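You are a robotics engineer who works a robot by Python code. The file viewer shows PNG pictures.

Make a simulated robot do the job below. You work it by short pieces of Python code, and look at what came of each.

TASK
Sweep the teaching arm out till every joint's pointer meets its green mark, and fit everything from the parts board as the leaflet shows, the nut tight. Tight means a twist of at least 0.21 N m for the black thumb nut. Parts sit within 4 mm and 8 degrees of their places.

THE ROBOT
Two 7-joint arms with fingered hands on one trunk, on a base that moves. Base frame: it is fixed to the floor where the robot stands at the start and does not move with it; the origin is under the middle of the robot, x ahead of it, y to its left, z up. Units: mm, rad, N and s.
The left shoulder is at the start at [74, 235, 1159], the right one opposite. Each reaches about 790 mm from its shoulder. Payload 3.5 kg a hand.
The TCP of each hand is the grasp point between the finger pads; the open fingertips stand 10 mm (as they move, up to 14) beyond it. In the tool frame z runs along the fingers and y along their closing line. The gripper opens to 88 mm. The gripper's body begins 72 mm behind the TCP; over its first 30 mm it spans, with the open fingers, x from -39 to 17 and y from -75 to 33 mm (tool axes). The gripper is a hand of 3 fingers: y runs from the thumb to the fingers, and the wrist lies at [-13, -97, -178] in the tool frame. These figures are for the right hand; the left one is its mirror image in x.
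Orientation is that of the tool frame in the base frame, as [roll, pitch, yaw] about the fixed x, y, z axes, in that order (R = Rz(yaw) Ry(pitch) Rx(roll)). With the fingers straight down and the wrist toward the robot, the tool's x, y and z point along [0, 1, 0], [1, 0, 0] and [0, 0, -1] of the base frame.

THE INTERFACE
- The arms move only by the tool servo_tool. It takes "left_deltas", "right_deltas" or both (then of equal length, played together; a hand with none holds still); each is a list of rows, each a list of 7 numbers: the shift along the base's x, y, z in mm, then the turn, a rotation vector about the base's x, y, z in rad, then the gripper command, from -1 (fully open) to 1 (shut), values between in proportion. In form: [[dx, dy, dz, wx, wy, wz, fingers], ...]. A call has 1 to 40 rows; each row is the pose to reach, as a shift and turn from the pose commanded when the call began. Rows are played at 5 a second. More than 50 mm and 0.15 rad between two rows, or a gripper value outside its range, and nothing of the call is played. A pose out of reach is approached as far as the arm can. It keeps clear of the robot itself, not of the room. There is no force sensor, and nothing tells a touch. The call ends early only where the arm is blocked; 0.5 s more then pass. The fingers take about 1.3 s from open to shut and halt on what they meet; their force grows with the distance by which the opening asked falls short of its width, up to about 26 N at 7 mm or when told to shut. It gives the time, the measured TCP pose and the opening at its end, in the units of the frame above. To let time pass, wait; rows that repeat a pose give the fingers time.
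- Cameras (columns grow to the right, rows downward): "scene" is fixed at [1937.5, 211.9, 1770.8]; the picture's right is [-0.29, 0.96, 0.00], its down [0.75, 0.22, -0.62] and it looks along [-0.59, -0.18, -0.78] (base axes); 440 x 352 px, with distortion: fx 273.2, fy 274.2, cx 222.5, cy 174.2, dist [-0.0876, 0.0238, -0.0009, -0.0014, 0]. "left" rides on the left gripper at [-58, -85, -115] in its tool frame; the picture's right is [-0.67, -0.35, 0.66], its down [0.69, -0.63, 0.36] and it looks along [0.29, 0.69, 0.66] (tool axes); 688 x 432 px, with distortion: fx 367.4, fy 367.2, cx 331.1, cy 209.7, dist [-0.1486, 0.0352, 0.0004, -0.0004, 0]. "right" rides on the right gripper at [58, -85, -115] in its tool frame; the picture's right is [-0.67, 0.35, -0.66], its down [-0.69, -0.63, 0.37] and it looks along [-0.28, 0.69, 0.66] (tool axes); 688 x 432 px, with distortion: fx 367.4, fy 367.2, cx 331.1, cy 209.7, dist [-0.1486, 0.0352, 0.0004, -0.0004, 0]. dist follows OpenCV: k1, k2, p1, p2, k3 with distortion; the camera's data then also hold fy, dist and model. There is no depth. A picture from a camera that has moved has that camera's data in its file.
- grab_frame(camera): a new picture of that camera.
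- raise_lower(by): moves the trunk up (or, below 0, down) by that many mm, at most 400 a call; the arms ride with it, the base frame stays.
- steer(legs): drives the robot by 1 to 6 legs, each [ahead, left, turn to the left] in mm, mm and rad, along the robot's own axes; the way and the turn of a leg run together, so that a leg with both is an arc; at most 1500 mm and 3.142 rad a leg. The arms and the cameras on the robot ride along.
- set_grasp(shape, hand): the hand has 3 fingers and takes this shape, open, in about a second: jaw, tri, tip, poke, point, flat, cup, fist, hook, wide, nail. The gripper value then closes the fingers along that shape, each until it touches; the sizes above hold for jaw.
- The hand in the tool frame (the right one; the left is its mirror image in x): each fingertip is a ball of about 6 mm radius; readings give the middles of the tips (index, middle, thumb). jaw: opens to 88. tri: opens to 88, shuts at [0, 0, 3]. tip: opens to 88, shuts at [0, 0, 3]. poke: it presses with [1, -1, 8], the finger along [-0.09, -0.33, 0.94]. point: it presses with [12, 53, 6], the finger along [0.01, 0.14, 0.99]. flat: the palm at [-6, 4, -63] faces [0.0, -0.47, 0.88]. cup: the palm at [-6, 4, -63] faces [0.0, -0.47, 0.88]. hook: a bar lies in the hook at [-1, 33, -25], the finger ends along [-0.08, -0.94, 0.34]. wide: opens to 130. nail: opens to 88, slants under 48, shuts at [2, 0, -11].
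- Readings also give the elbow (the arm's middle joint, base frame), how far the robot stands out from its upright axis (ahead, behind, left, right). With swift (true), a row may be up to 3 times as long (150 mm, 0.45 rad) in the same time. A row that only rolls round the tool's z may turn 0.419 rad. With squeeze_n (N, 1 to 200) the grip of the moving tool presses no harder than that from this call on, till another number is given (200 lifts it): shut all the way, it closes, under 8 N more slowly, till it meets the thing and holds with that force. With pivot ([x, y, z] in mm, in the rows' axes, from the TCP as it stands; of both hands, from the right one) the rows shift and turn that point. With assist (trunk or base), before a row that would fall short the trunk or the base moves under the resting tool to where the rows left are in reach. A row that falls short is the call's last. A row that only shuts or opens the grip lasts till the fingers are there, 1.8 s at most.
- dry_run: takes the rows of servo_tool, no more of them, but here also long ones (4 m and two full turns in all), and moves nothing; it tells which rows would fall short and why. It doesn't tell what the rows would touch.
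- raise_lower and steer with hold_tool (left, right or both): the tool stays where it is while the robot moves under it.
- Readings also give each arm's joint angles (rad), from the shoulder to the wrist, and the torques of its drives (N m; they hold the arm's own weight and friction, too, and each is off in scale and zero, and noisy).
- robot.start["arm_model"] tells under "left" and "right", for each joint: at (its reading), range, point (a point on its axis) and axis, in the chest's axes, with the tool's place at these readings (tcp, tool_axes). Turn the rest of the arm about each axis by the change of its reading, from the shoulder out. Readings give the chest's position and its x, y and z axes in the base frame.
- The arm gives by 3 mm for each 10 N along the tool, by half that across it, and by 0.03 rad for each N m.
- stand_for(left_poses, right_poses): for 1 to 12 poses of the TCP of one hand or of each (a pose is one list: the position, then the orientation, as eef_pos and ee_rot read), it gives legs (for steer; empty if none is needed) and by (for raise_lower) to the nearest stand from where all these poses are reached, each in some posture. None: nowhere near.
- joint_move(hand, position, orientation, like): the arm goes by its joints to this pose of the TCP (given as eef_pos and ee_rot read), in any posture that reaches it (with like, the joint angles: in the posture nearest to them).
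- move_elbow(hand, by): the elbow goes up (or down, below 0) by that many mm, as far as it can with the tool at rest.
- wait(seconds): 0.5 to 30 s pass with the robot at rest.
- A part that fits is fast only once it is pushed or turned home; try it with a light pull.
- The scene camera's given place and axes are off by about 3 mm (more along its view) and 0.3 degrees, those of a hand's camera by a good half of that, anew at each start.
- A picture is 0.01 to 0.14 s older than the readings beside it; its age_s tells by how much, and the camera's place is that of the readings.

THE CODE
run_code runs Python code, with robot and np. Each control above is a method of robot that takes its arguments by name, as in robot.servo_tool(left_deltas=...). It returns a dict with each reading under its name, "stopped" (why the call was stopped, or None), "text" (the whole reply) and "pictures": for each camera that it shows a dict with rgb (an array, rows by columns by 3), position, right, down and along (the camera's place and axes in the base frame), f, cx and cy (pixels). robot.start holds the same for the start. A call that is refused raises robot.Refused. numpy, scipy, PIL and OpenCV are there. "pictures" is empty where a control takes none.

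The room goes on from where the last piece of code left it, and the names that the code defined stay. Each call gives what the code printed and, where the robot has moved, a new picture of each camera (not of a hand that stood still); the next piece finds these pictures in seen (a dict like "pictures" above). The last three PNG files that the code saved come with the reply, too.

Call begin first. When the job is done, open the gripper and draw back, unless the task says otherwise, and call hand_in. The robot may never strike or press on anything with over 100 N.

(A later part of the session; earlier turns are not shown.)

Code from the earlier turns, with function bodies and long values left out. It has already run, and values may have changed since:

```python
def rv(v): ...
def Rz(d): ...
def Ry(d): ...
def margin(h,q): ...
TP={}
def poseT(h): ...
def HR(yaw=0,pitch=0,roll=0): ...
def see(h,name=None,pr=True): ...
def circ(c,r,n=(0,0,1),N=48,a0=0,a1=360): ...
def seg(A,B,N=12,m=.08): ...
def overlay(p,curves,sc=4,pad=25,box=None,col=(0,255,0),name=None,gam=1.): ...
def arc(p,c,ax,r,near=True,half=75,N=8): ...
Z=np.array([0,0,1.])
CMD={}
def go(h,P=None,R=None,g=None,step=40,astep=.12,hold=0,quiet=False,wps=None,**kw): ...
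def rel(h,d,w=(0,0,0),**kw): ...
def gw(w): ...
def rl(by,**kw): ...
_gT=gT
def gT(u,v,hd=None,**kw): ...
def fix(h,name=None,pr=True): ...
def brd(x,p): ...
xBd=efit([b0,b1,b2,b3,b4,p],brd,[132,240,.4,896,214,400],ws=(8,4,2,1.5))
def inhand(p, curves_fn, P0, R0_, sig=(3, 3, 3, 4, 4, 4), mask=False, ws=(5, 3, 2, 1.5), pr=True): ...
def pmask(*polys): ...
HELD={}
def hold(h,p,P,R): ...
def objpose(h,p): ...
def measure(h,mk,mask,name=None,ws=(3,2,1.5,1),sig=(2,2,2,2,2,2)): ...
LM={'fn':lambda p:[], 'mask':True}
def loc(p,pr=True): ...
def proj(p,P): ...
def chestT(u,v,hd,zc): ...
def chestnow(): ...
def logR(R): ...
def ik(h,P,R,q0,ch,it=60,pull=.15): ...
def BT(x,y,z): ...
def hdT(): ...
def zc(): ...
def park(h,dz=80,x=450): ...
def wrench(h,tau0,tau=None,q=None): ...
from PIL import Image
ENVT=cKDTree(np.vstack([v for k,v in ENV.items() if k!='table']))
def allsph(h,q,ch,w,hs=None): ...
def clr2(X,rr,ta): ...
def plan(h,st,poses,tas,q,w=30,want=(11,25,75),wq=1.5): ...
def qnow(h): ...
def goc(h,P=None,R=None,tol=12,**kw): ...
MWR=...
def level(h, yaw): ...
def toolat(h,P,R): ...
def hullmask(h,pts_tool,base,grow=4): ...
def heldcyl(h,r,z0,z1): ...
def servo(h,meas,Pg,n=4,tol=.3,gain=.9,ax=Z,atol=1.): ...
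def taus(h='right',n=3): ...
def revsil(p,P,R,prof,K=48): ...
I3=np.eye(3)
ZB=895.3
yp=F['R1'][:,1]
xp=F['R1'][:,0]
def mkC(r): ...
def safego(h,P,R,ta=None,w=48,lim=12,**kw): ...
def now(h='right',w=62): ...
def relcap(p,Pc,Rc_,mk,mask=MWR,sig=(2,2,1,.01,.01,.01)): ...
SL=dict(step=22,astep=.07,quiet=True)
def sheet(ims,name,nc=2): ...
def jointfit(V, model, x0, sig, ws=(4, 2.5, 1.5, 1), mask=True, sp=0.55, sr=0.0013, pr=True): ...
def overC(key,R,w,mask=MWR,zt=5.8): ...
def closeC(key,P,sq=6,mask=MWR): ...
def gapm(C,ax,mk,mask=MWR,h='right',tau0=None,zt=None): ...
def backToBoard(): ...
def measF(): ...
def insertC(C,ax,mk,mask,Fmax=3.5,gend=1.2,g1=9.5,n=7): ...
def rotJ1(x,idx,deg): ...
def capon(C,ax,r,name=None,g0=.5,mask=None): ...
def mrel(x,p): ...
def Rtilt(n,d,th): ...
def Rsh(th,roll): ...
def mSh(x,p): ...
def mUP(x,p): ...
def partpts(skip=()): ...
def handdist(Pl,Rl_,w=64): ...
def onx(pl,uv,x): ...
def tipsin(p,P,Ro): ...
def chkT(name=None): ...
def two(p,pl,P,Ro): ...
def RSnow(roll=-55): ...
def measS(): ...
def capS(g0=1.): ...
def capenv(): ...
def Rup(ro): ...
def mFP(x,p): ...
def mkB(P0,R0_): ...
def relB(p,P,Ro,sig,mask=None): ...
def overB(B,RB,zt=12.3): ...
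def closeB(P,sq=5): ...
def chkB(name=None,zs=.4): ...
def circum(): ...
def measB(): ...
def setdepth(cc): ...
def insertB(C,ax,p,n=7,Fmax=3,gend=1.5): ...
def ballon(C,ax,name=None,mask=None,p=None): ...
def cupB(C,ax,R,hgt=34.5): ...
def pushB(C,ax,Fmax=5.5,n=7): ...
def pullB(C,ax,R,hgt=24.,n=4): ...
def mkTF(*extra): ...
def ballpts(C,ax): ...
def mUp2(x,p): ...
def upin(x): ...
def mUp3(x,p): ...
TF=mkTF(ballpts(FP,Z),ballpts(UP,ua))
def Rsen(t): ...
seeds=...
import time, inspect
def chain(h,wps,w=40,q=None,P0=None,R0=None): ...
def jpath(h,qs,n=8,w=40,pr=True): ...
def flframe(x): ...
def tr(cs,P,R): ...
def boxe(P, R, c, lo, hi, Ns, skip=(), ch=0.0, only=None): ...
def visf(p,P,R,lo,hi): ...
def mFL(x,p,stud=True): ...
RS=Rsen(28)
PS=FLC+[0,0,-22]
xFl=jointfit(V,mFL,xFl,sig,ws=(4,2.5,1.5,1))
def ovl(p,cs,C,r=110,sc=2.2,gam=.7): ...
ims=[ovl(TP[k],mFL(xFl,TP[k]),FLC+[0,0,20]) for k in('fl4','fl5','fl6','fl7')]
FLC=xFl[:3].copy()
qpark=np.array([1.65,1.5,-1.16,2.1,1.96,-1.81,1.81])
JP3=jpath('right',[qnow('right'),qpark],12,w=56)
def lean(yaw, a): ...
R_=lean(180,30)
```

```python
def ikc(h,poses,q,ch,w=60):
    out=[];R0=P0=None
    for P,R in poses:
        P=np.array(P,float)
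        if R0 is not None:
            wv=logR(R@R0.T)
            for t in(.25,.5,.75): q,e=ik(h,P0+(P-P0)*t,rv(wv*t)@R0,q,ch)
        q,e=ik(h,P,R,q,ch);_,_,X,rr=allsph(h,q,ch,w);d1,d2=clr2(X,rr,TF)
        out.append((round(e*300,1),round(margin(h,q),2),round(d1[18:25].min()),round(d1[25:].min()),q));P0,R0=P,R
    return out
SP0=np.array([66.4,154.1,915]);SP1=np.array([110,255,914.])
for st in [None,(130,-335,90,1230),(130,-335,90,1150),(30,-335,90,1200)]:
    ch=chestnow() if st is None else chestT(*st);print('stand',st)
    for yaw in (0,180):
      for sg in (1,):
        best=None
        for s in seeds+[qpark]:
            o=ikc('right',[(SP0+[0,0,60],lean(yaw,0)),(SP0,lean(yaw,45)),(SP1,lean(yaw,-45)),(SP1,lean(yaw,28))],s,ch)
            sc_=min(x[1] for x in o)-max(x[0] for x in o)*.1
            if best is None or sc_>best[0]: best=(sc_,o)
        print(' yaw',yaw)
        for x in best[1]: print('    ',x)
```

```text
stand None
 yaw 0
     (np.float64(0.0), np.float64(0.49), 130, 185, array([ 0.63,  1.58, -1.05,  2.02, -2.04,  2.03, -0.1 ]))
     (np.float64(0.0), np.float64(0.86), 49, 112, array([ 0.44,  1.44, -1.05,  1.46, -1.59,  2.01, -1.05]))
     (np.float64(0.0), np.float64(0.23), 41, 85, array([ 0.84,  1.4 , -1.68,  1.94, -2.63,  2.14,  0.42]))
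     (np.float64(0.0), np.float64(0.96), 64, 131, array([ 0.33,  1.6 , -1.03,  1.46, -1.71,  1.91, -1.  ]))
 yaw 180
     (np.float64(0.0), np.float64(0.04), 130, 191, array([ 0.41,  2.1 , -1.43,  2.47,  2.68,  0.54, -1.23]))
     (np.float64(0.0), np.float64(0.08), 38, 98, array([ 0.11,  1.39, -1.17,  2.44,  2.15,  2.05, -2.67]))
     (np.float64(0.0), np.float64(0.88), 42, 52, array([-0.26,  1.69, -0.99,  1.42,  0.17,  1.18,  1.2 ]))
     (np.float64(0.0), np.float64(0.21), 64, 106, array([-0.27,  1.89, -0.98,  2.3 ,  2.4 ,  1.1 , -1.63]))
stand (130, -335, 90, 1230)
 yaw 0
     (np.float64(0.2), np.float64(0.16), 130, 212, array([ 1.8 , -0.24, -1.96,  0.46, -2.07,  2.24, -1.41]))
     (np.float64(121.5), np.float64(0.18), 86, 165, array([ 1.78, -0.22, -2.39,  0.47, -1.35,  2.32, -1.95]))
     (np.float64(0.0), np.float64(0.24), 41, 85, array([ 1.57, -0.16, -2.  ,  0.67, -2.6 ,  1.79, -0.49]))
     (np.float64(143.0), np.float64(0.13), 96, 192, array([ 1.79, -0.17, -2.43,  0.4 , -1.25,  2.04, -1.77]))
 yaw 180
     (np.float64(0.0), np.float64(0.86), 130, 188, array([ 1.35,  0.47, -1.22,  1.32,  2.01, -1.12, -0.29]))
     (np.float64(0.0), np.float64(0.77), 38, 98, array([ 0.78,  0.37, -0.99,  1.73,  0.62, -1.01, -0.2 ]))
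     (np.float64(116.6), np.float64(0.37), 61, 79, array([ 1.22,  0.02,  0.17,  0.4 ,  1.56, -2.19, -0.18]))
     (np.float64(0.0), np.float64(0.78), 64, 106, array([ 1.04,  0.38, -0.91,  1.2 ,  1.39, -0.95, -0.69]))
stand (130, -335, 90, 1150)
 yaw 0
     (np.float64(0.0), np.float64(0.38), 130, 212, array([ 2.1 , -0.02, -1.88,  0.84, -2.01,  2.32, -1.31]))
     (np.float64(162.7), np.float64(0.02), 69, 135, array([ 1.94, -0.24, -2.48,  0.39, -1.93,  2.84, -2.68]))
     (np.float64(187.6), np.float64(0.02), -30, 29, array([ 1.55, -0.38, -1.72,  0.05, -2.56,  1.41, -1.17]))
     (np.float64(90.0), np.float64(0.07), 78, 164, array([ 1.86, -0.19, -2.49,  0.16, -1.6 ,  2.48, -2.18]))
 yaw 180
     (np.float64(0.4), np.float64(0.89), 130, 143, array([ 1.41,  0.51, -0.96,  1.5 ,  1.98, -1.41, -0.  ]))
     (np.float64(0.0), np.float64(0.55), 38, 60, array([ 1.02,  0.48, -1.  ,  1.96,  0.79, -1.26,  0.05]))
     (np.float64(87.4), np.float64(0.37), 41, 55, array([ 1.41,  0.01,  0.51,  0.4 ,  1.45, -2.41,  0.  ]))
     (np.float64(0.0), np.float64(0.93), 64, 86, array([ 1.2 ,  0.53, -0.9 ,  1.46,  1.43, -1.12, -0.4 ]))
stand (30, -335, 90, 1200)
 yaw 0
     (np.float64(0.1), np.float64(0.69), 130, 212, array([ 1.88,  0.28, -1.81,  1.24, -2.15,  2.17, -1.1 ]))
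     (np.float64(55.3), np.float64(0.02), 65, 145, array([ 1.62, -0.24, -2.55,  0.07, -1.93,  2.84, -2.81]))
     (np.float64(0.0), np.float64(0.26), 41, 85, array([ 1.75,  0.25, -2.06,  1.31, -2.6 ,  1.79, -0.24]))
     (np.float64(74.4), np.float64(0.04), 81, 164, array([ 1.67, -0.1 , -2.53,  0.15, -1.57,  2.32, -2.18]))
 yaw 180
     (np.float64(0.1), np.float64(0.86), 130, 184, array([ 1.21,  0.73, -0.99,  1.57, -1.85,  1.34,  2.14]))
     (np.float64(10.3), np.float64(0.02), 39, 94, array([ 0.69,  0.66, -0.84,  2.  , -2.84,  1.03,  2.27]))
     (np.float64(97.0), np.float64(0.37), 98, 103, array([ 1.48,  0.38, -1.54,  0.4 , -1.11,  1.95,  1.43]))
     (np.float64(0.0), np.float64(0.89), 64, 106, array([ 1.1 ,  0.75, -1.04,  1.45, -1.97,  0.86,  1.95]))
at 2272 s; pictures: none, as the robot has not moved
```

```python
WP3=[]
for i,zz in zip([0,2,4,6,8,10,11],[1110,1130,1160,1190,1220,1250,1265]):
    P,R,q=JP3[i];P=P.copy();P[2]=zz;WP3.append((P,R))
chain('right',WP3,w=56)
for P,R in WP3:
    safego('right',P,R,w=56,lim=40,quiet=True);now('right',56)
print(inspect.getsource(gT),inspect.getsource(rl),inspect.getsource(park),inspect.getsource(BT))
print(poseT('left'))
```

```text
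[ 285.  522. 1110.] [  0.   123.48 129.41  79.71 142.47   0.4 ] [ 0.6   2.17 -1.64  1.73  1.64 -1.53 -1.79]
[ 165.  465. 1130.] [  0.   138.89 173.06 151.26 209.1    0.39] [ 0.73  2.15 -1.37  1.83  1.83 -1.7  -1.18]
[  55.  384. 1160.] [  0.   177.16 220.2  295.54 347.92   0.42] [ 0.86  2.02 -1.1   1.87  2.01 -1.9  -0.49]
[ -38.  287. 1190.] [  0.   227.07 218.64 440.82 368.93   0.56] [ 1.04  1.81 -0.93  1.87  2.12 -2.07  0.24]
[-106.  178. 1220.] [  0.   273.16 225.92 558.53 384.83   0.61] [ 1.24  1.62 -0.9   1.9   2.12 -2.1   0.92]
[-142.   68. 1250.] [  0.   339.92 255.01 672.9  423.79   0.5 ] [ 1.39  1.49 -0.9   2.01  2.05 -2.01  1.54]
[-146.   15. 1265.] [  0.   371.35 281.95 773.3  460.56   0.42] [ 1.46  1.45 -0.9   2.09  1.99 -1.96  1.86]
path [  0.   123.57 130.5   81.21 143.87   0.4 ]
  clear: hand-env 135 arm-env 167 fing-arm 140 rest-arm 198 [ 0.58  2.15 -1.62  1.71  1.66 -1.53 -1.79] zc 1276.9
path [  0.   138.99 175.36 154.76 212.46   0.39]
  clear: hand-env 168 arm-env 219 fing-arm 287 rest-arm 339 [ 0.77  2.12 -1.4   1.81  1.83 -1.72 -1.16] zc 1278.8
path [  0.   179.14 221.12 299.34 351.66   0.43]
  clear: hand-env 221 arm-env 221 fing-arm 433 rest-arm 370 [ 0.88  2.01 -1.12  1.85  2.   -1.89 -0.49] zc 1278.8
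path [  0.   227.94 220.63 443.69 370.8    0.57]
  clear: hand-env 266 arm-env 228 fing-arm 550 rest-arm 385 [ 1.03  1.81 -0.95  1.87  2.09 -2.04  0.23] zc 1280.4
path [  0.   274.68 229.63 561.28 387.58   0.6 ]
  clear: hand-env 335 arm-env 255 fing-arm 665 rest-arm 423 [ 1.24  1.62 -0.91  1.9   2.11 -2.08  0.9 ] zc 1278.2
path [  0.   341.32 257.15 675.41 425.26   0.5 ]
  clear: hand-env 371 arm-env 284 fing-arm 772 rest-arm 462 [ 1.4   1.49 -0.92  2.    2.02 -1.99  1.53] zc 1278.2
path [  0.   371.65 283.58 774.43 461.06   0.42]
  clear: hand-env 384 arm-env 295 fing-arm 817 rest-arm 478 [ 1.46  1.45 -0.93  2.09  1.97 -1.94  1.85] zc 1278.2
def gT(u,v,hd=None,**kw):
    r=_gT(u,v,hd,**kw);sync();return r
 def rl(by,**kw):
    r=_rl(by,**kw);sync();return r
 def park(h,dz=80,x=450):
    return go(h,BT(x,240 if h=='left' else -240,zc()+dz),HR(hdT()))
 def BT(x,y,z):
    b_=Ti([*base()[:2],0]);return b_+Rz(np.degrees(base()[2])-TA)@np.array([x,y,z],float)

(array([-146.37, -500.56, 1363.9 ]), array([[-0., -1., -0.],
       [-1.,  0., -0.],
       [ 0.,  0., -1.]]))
at 2282 s; pictures: scene, right
```

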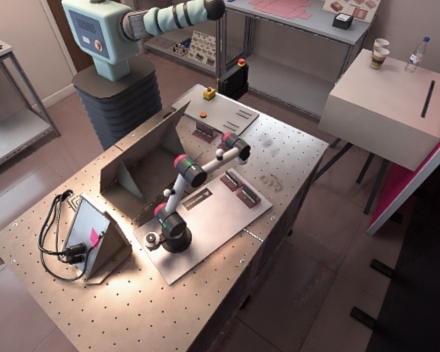

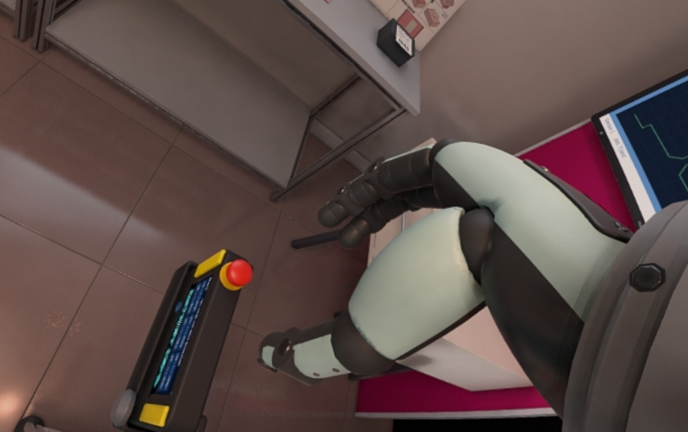

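```python
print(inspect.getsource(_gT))
gT(300,-420,180);gT(130,-420,90);gT(130,-335,90);rl(1240-zc());print(zc(),hdT(),CMD['right'],qnow('right'))
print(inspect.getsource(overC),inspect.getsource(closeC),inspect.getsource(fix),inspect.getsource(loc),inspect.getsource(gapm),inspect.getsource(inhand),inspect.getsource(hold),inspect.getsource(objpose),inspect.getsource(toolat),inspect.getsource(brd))
```

```text
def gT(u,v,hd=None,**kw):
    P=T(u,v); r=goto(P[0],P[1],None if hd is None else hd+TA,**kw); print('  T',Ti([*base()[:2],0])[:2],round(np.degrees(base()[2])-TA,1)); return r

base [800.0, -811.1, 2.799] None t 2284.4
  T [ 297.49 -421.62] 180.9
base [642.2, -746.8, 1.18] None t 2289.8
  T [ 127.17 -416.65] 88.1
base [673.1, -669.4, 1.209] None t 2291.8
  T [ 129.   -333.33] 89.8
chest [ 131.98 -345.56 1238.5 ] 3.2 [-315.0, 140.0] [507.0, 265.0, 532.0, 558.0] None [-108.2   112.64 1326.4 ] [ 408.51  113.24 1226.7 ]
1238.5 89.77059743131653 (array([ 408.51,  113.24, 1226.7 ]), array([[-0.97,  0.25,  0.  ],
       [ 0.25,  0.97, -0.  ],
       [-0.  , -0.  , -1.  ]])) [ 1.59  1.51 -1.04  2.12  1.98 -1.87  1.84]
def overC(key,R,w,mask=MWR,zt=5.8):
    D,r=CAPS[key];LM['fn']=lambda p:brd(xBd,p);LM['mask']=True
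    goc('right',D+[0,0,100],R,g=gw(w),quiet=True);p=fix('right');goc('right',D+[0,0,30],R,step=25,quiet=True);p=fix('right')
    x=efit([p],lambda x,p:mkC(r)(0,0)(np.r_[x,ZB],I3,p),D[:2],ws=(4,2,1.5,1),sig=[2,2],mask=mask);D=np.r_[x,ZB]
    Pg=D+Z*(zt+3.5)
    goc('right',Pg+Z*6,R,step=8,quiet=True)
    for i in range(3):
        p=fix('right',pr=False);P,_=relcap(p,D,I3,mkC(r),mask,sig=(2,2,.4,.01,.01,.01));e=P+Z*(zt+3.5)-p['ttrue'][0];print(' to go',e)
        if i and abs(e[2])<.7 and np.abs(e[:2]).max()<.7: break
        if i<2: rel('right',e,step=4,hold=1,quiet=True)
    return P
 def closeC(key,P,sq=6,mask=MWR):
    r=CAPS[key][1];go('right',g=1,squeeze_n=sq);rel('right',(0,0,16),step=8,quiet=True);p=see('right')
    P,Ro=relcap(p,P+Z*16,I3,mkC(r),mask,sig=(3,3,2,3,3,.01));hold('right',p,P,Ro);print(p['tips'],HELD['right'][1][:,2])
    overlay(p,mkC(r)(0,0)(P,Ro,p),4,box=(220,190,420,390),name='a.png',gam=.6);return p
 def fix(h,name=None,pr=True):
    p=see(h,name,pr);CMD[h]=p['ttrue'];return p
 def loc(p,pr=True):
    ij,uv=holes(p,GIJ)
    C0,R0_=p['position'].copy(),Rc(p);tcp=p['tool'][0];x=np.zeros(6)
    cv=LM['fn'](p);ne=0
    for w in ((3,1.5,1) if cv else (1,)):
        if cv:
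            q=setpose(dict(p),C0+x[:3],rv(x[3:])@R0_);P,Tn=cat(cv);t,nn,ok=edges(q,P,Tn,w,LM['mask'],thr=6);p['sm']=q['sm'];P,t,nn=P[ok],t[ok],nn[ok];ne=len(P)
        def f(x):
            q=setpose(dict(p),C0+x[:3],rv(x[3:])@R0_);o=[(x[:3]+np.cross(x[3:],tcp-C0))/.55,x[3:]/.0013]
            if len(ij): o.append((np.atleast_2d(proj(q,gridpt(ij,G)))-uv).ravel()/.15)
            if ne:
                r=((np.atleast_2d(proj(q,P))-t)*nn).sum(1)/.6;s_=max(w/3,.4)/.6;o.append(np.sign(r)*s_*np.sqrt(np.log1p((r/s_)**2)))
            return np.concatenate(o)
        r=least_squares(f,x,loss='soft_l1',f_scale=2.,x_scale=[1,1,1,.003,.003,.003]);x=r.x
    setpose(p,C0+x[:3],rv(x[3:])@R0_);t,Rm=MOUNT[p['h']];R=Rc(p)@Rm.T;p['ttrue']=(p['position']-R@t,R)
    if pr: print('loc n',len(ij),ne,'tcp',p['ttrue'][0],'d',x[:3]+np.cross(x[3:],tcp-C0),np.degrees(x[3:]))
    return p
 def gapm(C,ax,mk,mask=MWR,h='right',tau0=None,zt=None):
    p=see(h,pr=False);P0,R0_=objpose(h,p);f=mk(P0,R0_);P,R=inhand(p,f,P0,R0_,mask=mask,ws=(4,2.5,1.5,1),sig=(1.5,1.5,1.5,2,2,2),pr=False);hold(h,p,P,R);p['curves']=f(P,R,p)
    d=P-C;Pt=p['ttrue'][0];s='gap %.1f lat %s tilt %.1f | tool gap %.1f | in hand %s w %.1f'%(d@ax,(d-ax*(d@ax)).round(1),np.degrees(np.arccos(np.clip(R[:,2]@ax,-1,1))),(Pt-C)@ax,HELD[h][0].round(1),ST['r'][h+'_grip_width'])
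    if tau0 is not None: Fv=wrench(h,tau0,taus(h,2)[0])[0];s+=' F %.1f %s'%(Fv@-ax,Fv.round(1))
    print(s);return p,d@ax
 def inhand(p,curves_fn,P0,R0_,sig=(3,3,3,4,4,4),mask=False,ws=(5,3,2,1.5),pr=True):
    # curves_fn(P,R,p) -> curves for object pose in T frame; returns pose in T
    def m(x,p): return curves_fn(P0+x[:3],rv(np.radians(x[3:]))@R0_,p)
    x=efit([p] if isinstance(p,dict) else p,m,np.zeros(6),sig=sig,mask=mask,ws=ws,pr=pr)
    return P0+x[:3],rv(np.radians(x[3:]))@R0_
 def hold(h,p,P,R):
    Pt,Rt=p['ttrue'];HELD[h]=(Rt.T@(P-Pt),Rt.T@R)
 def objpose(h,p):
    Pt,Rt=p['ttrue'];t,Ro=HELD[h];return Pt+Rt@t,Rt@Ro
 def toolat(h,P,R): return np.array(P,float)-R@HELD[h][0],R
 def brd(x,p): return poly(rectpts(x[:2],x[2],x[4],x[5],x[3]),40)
at 2293 s; pictures: scene, right, left
```

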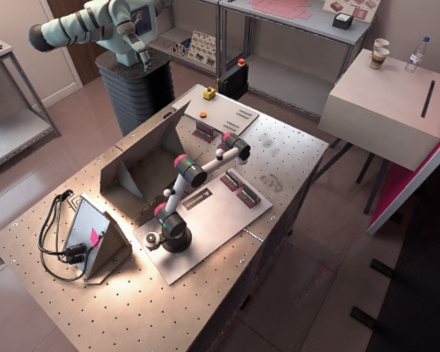

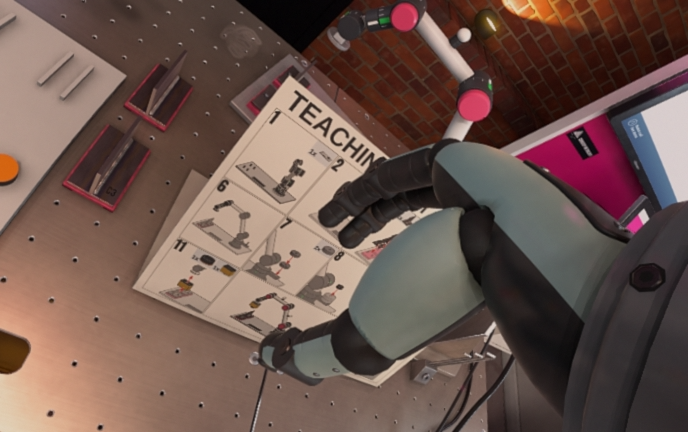

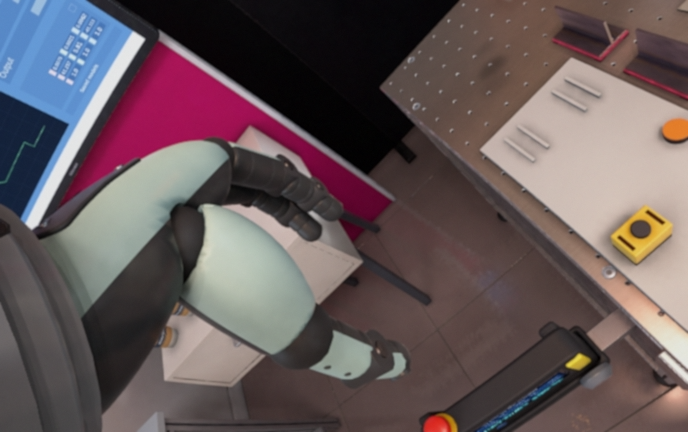

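```python
LM['fn']=lambda p:brd(xBd,p);LM['mask']=True
print(xBd)
go('right',g=gw(50),quiet=True)
safego('right',[250,130,1150],HR(110),w=50,lim=30)
for nm,P,R in [('sn0',[130,200,1010],HR(120)),('sn1',[66,160,990],HR(180)),('sn2',[70,150,985],HR(90))]:
    safego('right',P,R,w=50,lim=25);p=fix('right',nm)
    print(proj(p,SP0).round())
sheet([Image.fromarray(TP[k]['rgb']) for k in('sn0','sn1','sn2')],'a.png',2)
```

```text
[130.83 239.52   0.39 895.21 219.47 399.48]
path [  0.   174.75 302.24 427.73 447.57   0.36]
r t 2295.6 [ 251.81  130.87 1146.9 ] err [ 1.81  0.87 -3.1 ] [-0.3 -0.2 -0.1] w 49.1 q [ 1.44  1.1  -1.02  2.09  1.69 -1.6   1.46]
path [  0.   104.06 207.17 461.05 464.52   0.45]
r t 2297.6 [ 131.8   203.44 1008.  ] err [ 1.8   3.44 -2.  ] [-0.3  0.2 -0.1] w 49.1 q [ 1.28  0.6  -1.14  1.59  1.29 -1.32  1.15]
loc n 1 46 tcp [ 131.21  205.07 1008.92] d [-0.61  1.19  1.09] [ 0.07 -0.05 -0.05]
[ 96. 237.]
path [  0.    84.05 189.04 482.37 459.08   0.81]
r t 2299.9 [ 63.87 157.55 989.1 ] err [-2.13 -2.45 -0.9 ] [ 0.1 -0.1  0. ] w 49.1 q [ 1.26  0.39 -1.04  1.28  1.92 -1.28 -0.25]
loc n 1 41 tcp [ 62.19 159.59 989.29] d [-1.98  2.35  0.19] [0.04 0.03 0.01]
[224. 308.]
path [  0.    79.03 197.4  543.99 476.37   0.75]
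r t 2303.1 [ 71.79 147.8  983.9 ] err [ 1.79 -2.2  -1.1 ] [-0.  -0.   0.1] w 49.1 q [ 1.31  0.33 -1.23  1.62  1.24 -1.89  2.1 ]
loc n 1 72 tcp [ 71.32 148.65 984.7 ] d [ 0.21  1.98 -0.24] [-0.03 -0.06 -0.07]
[238. 294.]
at 2303 s; pictures: scene, right, a.png
```

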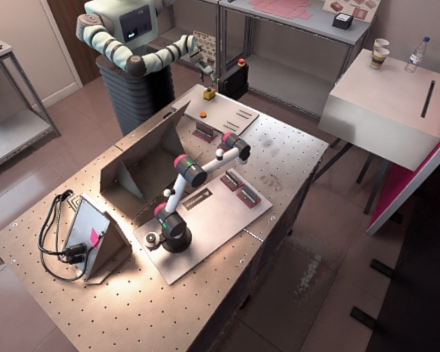

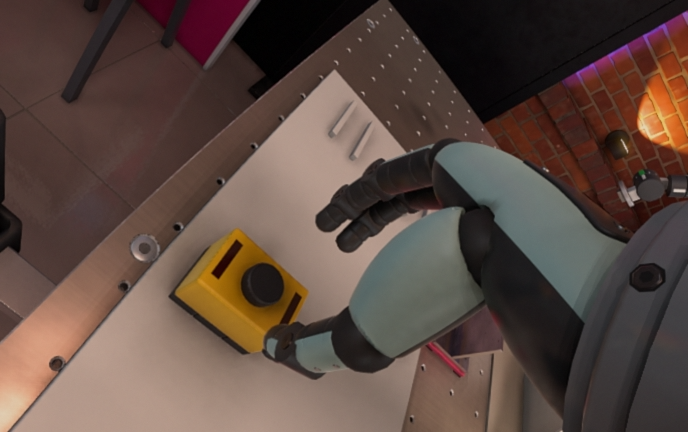

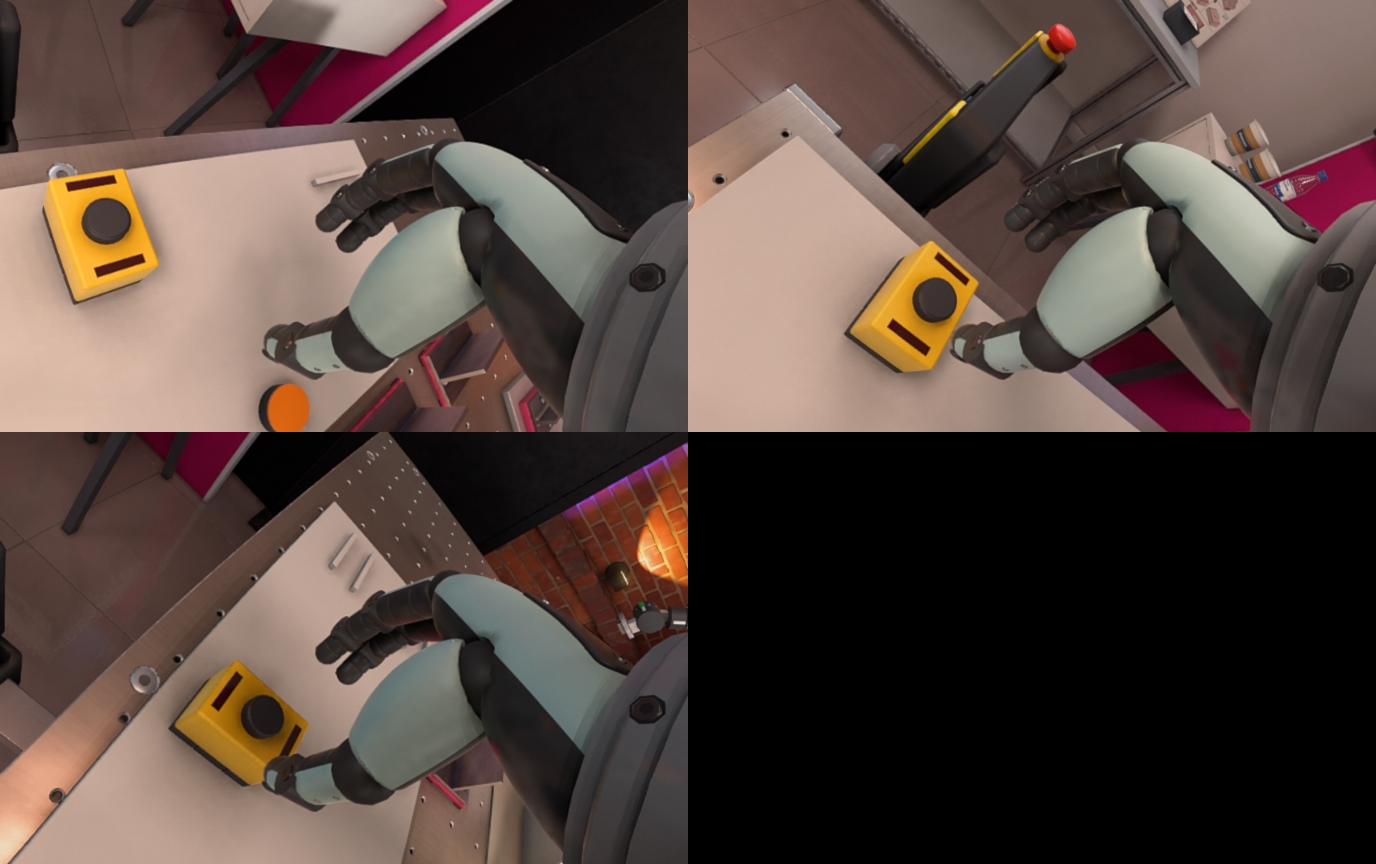

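```python
SD=dict(L=53.,W=38.,H=39.,hb=8.,rl=11.,hl=8.5,wx=20.,wl=2.3,ww=11.5,ch=.4)
def camp(p): return p['raw'][0] if 'raw' in p else p['position']
def mkSen(P0,R0,d=None,cap=False,socket=False,lens=True,skip=()):
    cache={}
    def f(P,R,p,d=d):
        d=d or SD;L,W,H,hb=d['L']/2,d['W']/2,d['H'],d['hb'];k=id(p['rgb'])
        if k not in cache:
            c=R0.T@(camp(p)-P0);m=3;cache[k]=[(c[0]<-26.5-m,c[0]>26.5+m),(c[1]<-19-m,c[1]>19+m),(c[2]<-m,c[2]>39+m)]
        v=cache[k];o=[]
        # outline of the whole box, chamfered a little
        o+=boxe(P,R,v,[-L,-W,0],[L,W,H],(14,10,10),ch=d['ch'],only='sil',skip=skip)
        # line between the dark base and the yellow body
        cs=[]
        for s in(0,1):
            if v[0][s]: cs.append(seg([(2*s-1)*L,-W,hb],[(2*s-1)*L,W,hb],10,.1))
            if v[1][s]: cs.append(seg([-L,(2*s-1)*W,hb],[L,(2*s-1)*W,hb],14,.1))
        if v[2][1]:
            for sg in(1,-1):
                a,b=sg*(d['wx']-d['wl']),sg*(d['wx']+d['wl']);ww=d['ww']
                cs+=[seg([a,-ww,H+.2],[a,ww,H+.2],6,.15),seg([b,-ww,H+.2],[b,ww,H+.2],6,.15),seg([a,ww,H+.2],[b,ww,H+.2],2,.35),seg([a,-ww,H+.2],[b,-ww,H+.2],2,.35)]
        o+=tr(cs,P,R)
        if lens and v[2][1]:
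            if cap: o+=[revsil(p,P,R,[(16,H+d['hc0']),(16,H+d['hc1'])],40)]
            else: o+=[revsil(p,P,R,[(d['rl'],H),(d['rl'],H+d['hl']-1),(d['rl']-1,H+d['hl'])],40)]
        return o
    return f
keys=['L','W','H','hb','rl','hl','wx','wl','ww','ch']
S0=np.array([66.4,154.1,ZB]);fS=mkSen(S0,I3)
def mS(x,p): return fS(np.r_[x[:2],ZB],Rz(x[2]),p,dict(zip(keys,x[3:])))+brd(xBd,p)
x0=np.r_[S0[:2],0,[SD[k] for k in keys]]
VS=[TP[k] for k in('sn0','sn1','sn2','c1','c3','c4')]
sheet([ovl(p,mS(x0,p),SP0+[0,0,5],85,2.6) for p in VS],'a.png',3)
```

```text
at 2303 s; pictures: a.png
```

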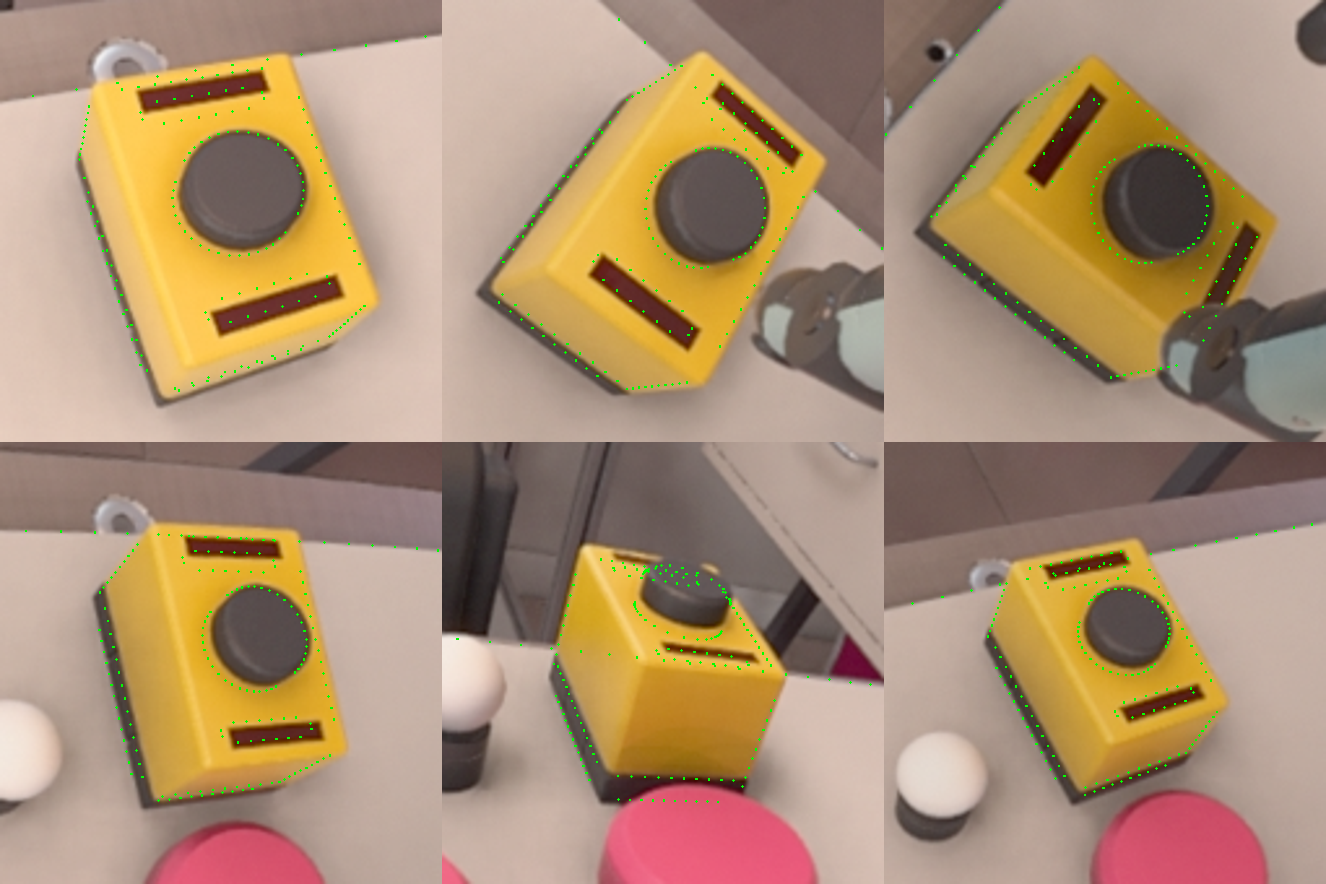

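```python
x0=np.r_[66.4,154.1,0,55,39,42,8.5,10.3,8,21,2,11.7,.4]
sigS=[2,2,3,3,3,3,2,2,2,2,1,2,.3]
xS=jointfit(VS,mS,x0,sigS,ws=(4,3,2,1.5,1))
sheet([ovl(p,mS(xS,p),SP0+[0,0,5],85,2.6) for p in VS],'a.png',3)
```

```text
jfit [ 66.6  153.9    0.36  55.38  37.28  42.57  10.38  10.69   7.58  21.92   2.33  11.79   0.33] n 1352 med 0.09 in 0.95
[[-0.61 -0.37 -0.4 ]
 [-0.14  0.04  0.21]
 [-0.23  0.23 -0.09]
 [ 0.16  0.13 -0.01]
 [-0.73 -0.4   0.94]
 [-0.34 -0.08 -0.08]]
at 2303 s; pictures: a.png
```

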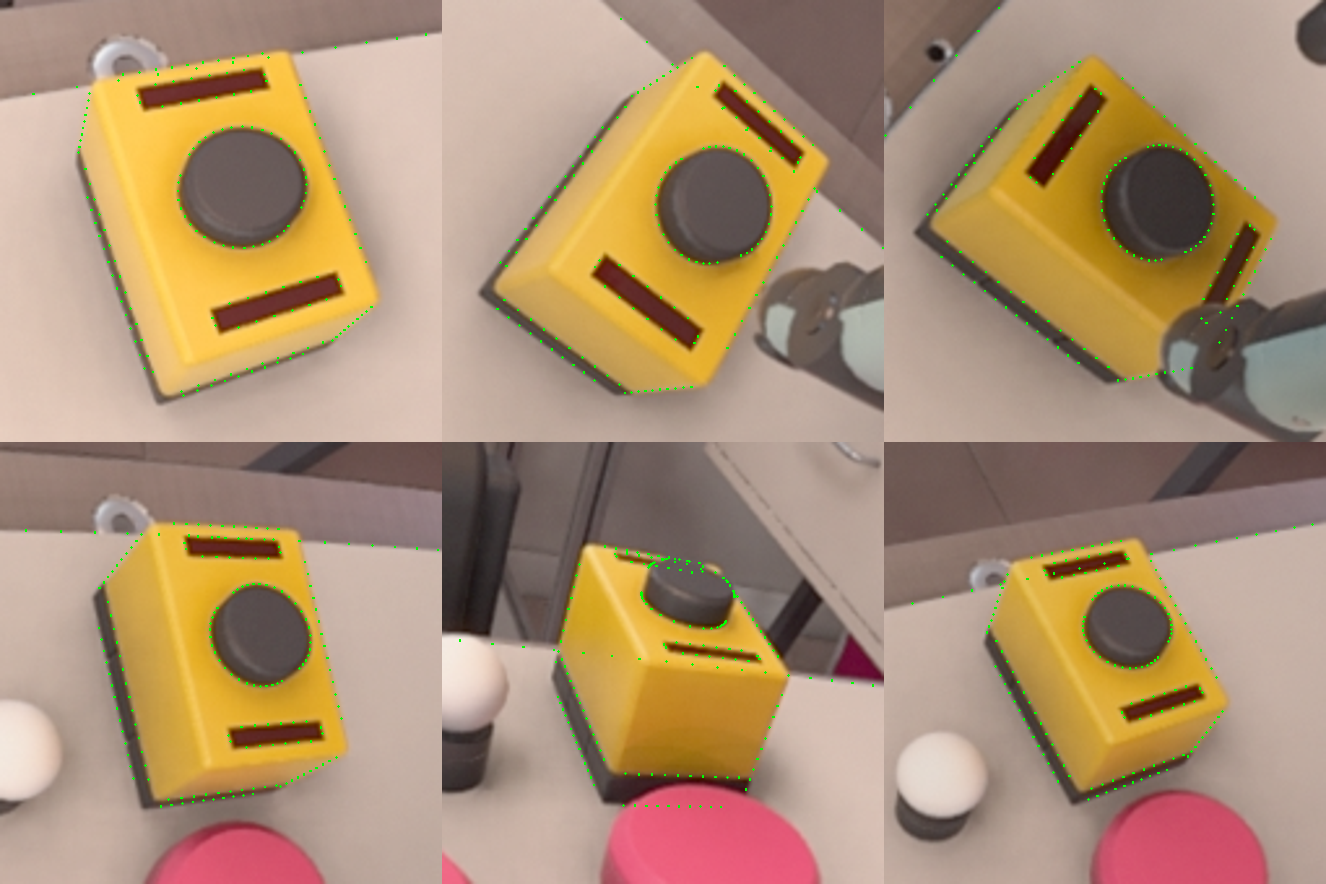

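```python
SD.update(dict(zip(keys,xS[3:])));SC0=np.r_[xS[:2],ZB];SR0=Rz(xS[2])
D0=np.array([205.9,225.1,ZB])
Rg=HR(135)
safego('right',[120,180,1020],HR(110),w=50,lim=25,quiet=True)
safego('right',D0+[0,0,70],Rg,w=50,lim=15);p=fix('right','lc0')
safego('right',D0+[0,0,32],Rg,w=50,lim=10,step=20);p=fix('right','lc1')
sheet([ovl(TP[k],[circ(D0,16),circ(D0+Z*12.4,16)],D0+Z*6,55,5) for k in('lc0','lc1')],'a.png',2)
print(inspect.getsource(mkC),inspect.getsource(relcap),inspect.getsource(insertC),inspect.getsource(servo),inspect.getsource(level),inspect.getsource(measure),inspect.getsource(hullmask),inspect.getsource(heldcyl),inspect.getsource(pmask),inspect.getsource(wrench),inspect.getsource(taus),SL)
```

```text
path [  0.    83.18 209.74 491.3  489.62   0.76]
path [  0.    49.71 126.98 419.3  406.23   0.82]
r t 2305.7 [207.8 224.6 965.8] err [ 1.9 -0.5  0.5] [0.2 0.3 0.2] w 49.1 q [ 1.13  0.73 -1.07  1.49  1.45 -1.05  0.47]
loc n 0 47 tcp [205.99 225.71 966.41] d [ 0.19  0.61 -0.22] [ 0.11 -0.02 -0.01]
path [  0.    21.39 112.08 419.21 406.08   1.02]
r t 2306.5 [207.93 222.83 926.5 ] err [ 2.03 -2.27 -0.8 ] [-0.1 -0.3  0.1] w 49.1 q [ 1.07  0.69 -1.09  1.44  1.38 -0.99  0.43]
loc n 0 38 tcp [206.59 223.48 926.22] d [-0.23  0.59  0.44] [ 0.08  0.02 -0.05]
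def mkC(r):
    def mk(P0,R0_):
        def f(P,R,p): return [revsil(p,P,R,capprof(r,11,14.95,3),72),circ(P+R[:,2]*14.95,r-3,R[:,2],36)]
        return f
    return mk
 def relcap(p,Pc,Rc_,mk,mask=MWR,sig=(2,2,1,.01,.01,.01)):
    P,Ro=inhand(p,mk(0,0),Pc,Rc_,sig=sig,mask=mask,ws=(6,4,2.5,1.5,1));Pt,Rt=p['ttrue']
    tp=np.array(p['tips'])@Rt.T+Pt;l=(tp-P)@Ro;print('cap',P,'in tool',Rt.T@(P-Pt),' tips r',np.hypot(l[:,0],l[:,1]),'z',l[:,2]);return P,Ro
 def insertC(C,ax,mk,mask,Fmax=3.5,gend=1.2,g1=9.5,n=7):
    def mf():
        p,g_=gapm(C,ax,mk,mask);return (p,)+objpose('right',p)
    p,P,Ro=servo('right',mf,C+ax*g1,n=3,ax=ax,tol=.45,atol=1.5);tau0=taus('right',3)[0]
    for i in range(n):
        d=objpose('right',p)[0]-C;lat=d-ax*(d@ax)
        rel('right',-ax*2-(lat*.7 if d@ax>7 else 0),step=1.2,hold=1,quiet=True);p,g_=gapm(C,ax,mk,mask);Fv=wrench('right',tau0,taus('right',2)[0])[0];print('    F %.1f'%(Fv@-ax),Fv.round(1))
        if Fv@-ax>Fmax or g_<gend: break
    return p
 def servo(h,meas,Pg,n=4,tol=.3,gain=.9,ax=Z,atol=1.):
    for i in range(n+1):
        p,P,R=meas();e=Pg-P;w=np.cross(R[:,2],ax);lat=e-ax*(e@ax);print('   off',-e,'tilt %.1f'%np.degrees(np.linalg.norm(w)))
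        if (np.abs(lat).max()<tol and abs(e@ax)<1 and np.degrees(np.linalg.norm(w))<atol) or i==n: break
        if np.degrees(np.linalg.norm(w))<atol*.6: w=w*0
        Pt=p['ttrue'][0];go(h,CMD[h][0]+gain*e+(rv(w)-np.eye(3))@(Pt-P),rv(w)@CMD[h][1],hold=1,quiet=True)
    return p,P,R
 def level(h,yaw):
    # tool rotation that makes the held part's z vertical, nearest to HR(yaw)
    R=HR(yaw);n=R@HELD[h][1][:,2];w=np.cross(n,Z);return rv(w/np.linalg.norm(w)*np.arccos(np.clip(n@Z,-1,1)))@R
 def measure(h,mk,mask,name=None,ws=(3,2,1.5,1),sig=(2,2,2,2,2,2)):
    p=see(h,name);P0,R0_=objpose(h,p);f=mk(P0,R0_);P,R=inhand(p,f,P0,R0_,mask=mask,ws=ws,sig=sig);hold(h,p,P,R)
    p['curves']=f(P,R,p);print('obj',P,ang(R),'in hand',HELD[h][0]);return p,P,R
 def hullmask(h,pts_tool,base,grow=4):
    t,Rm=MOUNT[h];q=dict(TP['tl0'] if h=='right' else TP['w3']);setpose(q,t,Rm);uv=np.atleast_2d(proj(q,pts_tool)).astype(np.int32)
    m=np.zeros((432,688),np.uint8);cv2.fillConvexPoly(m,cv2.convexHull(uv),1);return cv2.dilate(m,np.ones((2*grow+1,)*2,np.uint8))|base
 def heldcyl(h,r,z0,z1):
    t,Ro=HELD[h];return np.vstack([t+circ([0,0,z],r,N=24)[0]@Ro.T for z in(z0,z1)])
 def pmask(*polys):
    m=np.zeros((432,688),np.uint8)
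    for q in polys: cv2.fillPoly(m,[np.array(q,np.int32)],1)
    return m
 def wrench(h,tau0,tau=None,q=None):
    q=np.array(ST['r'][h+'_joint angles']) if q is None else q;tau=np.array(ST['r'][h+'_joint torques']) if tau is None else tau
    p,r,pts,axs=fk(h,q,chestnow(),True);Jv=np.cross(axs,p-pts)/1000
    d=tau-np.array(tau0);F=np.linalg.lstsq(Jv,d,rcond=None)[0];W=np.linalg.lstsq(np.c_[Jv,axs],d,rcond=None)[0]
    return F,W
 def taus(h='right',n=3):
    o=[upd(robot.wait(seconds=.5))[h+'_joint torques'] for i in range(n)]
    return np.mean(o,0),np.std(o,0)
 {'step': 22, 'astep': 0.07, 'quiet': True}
at 2307 s; pictures: scene, right, a.png
```

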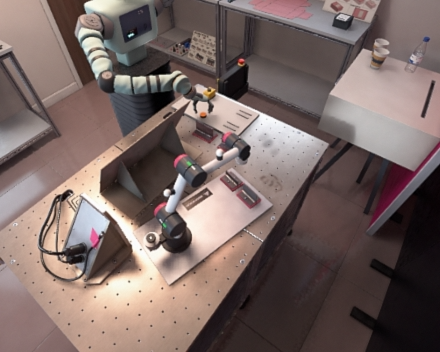

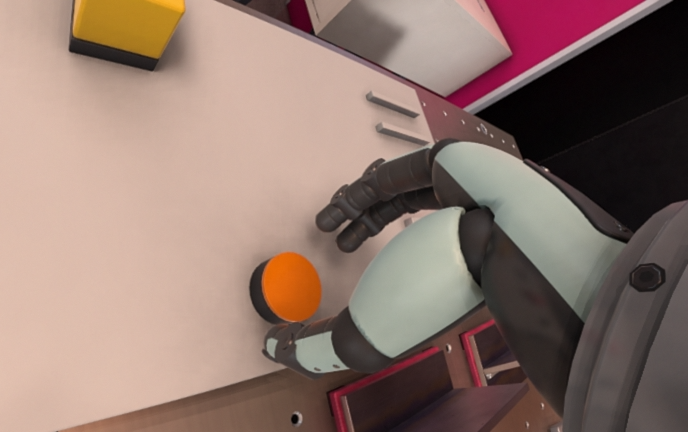

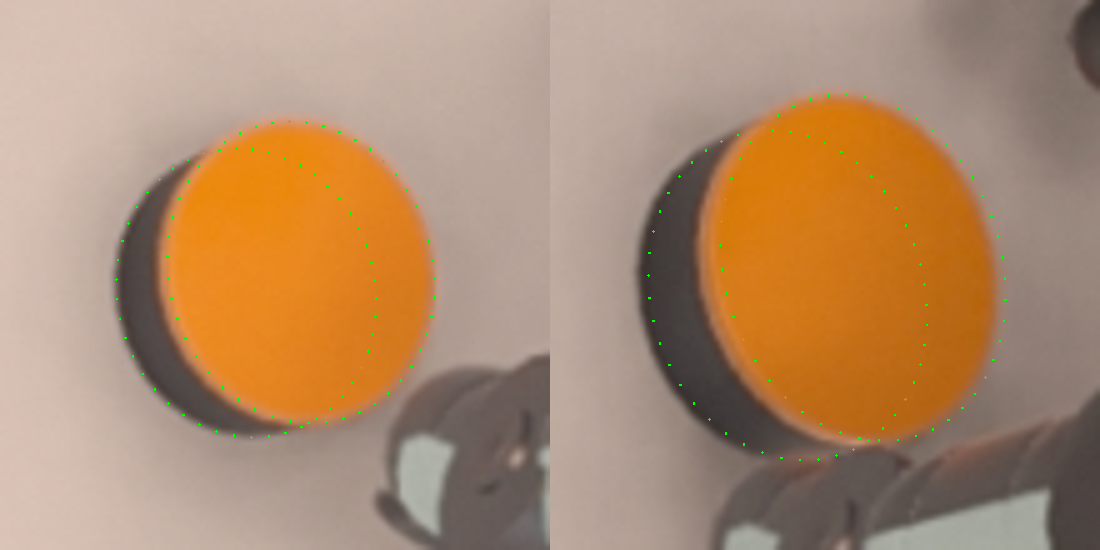

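```python
CD=dict(r=16.,hk=10.,ht=12.4)
def mkL(P0=None,R0=None,d=None):
    def f(P,R,p,d=d):
        d=d or CD;r,hk,ht=d['r'],d['hk'],d['ht'];n=R[:,2]
        return [revsil(p,P,R,[(r-.5,0),(r,.5),(r,ht-.8),(r-.8,ht)],64),arc(p,P+n*hk,n,r,True,65,16)]
    return f
fL=mkL()
def mL(x,p): return fL(np.r_[x[:2],ZB],I3,p,dict(r=x[2],hk=x[3],ht=x[4]))+brd(xBd,p)
VL=[TP[k] for k in('lc0','lc1','sn0','c1','c3','c4')]
xL=jointfit(VL,mL,np.r_[D0[:2],16,10,12.4],[2,2,1,2,2],ws=(3,2,1.5,1))
sheet([ovl(p,mL(xL,p),D0+Z*6,55,3.5) for p in VL],'a.png',3)
for yw in(135,120,105):
    q,e=ik('right',D0+Z*9,HR(yw),qnow('right'),chestnow(),pull=0);_,_,X,rr=allsph('right',q,chestnow(),50);d=ENVT.query(X)[0]-rr;print(yw,d[:18].min().round(),d[18:].min().round())
```

```text
jfit [205.84 225.03  15.81  11.21  13.96] n 741 med 0.07 in 0.95
[[-0.06  0.42 -0.18]
 [-0.18  1.57  0.12]
 [-0.4   0.13 -0.24]
 [-0.03  0.13  0.05]
 [-0.97  0.34 -0.27]
 [-0.26  0.   -0.02]]
135 -1.0 40.0
120 -1.0 40.0
105 -2.0 38.0
at 2307 s; pictures: a.png
```

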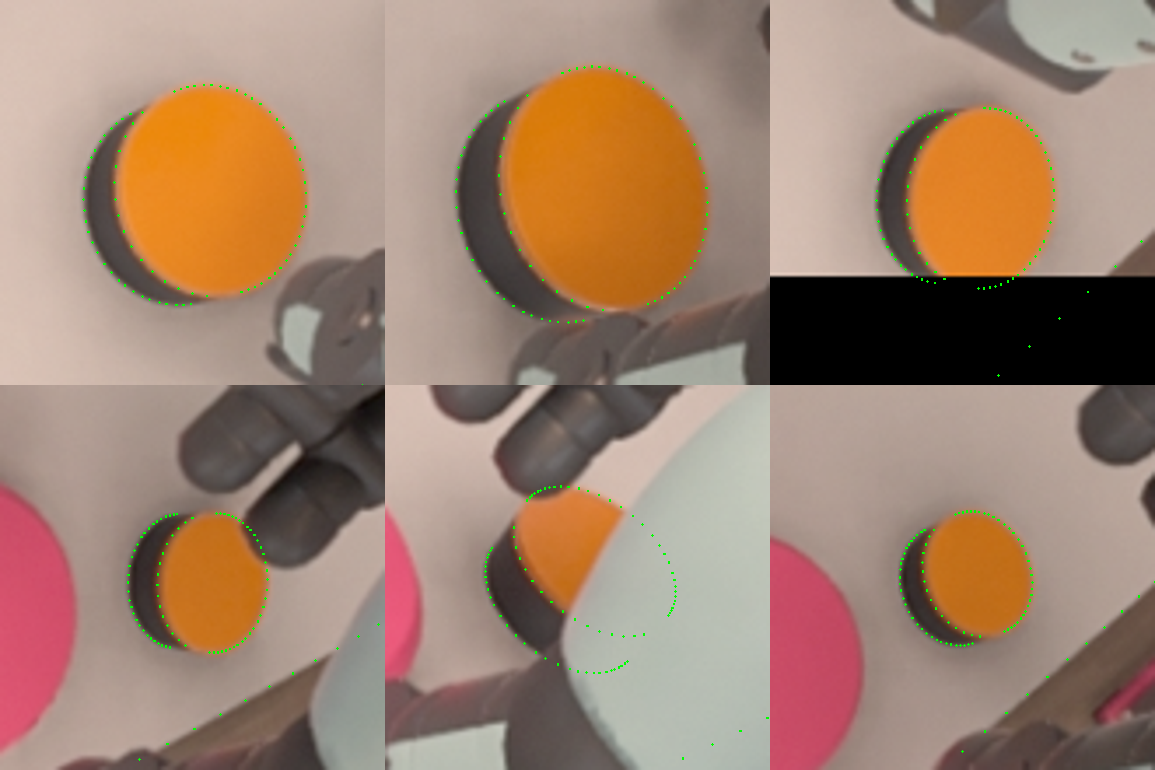

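```python
CD.update(r=xL[2],hk=xL[3],ht=xL[4]);D0=np.r_[xL[:2],ZB]
go('right',g=gw(44),hold=1,quiet=True)
zt=7.2;Pg=D0+Z*(zt+3.4)
p=fix('right',pr=False);goc('right',Pg+Z*6,Rg,step=8,quiet=True)
for i in range(3):
    p=fix('right',pr=False);P,_=relcap(p,D0,I3,mkL,MWR,sig=(2,2,.4,.01,.01,.01));e=P+Z*(zt+3.4)-p['ttrue'][0];print(' to go',e)
    if i and abs(e[2])<.7 and np.abs(e[:2]).max()<.7: break
    if i<2: rel('right',e,step=4,hold=1,quiet=True)
Pc=P;print(p['tips'])
overlay(p,fL(P,I3,p),4,box=(220,190,420,390),name='a.png',gam=.6)
```

```text
fit [ 1.06 -0.91  0.56  0.    0.   -0.  ] n 62 med 0.11 in 1.00
cap [206.89 224.12 895.86] in tool [ 2.55 -0.57 15.89]  tips r [28.78 30.63 28.28] z [12.66 13.01 13.91]
 to go [-1.31 -2.22 -5.29]
fit [ 1.5  -1.32  0.77  0.    0.   -0.  ] n 51 med 0.14 in 0.98
cap [207.33 223.71 896.07] in tool [-0.84 -1.42 11.12]  tips r [30.27 30.42 27.36] z [7.96 8.15 9.14]
 to go [ 1.58 -0.49 -0.52]
fit [ 0.2  -1.03  0.34  0.    0.   -0.  ] n 55 med 0.17 in 1.00
cap [206.04 223.99 895.64] in tool [ 0.26  0.3  10.24]  tips r [28.33 29.05 29.08] z [7.1  7.33 8.22]
 to go [-0.41 -0.03  0.36]
[[7.0, 27.8, 3.1], [-8.4, 28.0, 2.8], [0.0, -28.8, 2.1]]
at 2309 s; pictures: scene, right, a.png
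```

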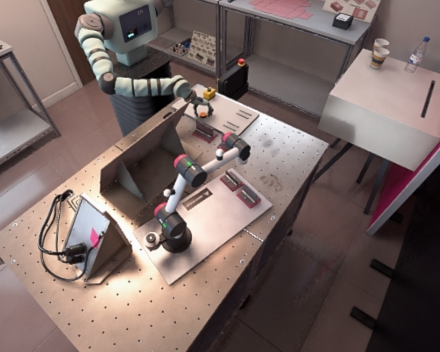

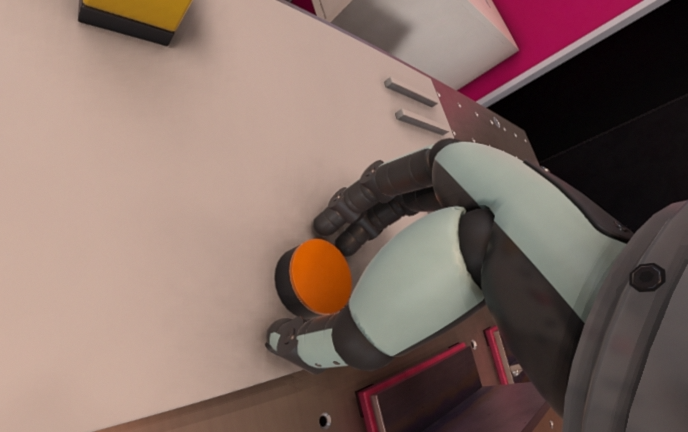

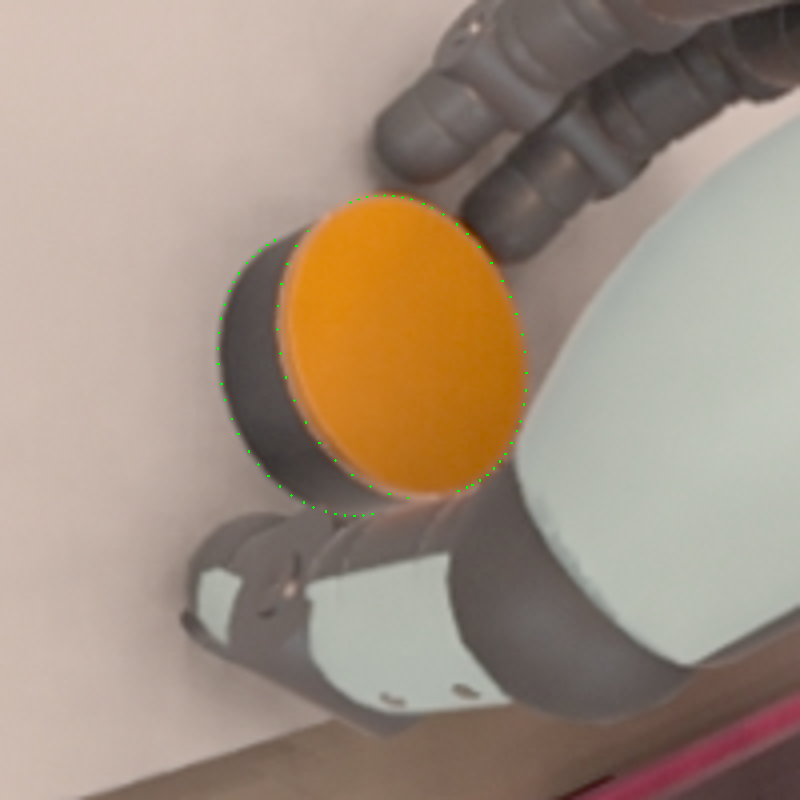

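```python
go('right',g=1,squeeze_n=6,hold=1);rel('right',(0,0,16),step=8,quiet=True);p=see('right')
P,Ro=relcap(p,Pc+Z*16,I3,mkL,MWR,sig=(3,3,2,3,3,.01));hold('right',p,P,Ro);print(p['tips'],HELD['right'][1][:,2])
overlay(p,fL(P,Ro,p),4,box=(220,190,420,390),name='a.png',gam=.6)
```

```text
r t 2310.7 [206.25 223.91 905.6 ] err [-0.2  -0.11 -0.28] [-0.1 -0.1  0. ] w 25.9 q [ 1.04  0.66 -1.1   1.4   1.36 -0.95  0.39]
loc n 0 37 tcp [205.16 222.64 922.82] d [0.02 0.58 0.69] [ 0.09  0.02 -0.03]
fit [-0.03 -3.    1.33  0.98 -0.53  0.  ] n 52 med 0.10 in 0.98
cap [206.   220.99 912.97] in tool [ 0.53 -1.73  9.85]  tips r [19.29 20.09 18.91] z [5.73 6.22 6.84]
[[6.8, 16.5, 4.1], [-6.7, 16.9, 3.3], [1.1, -20.7, 3.2]] [ 0.02 -0.01 -1.  ]
at 2312 s; pictures: scene, right, a.png
```

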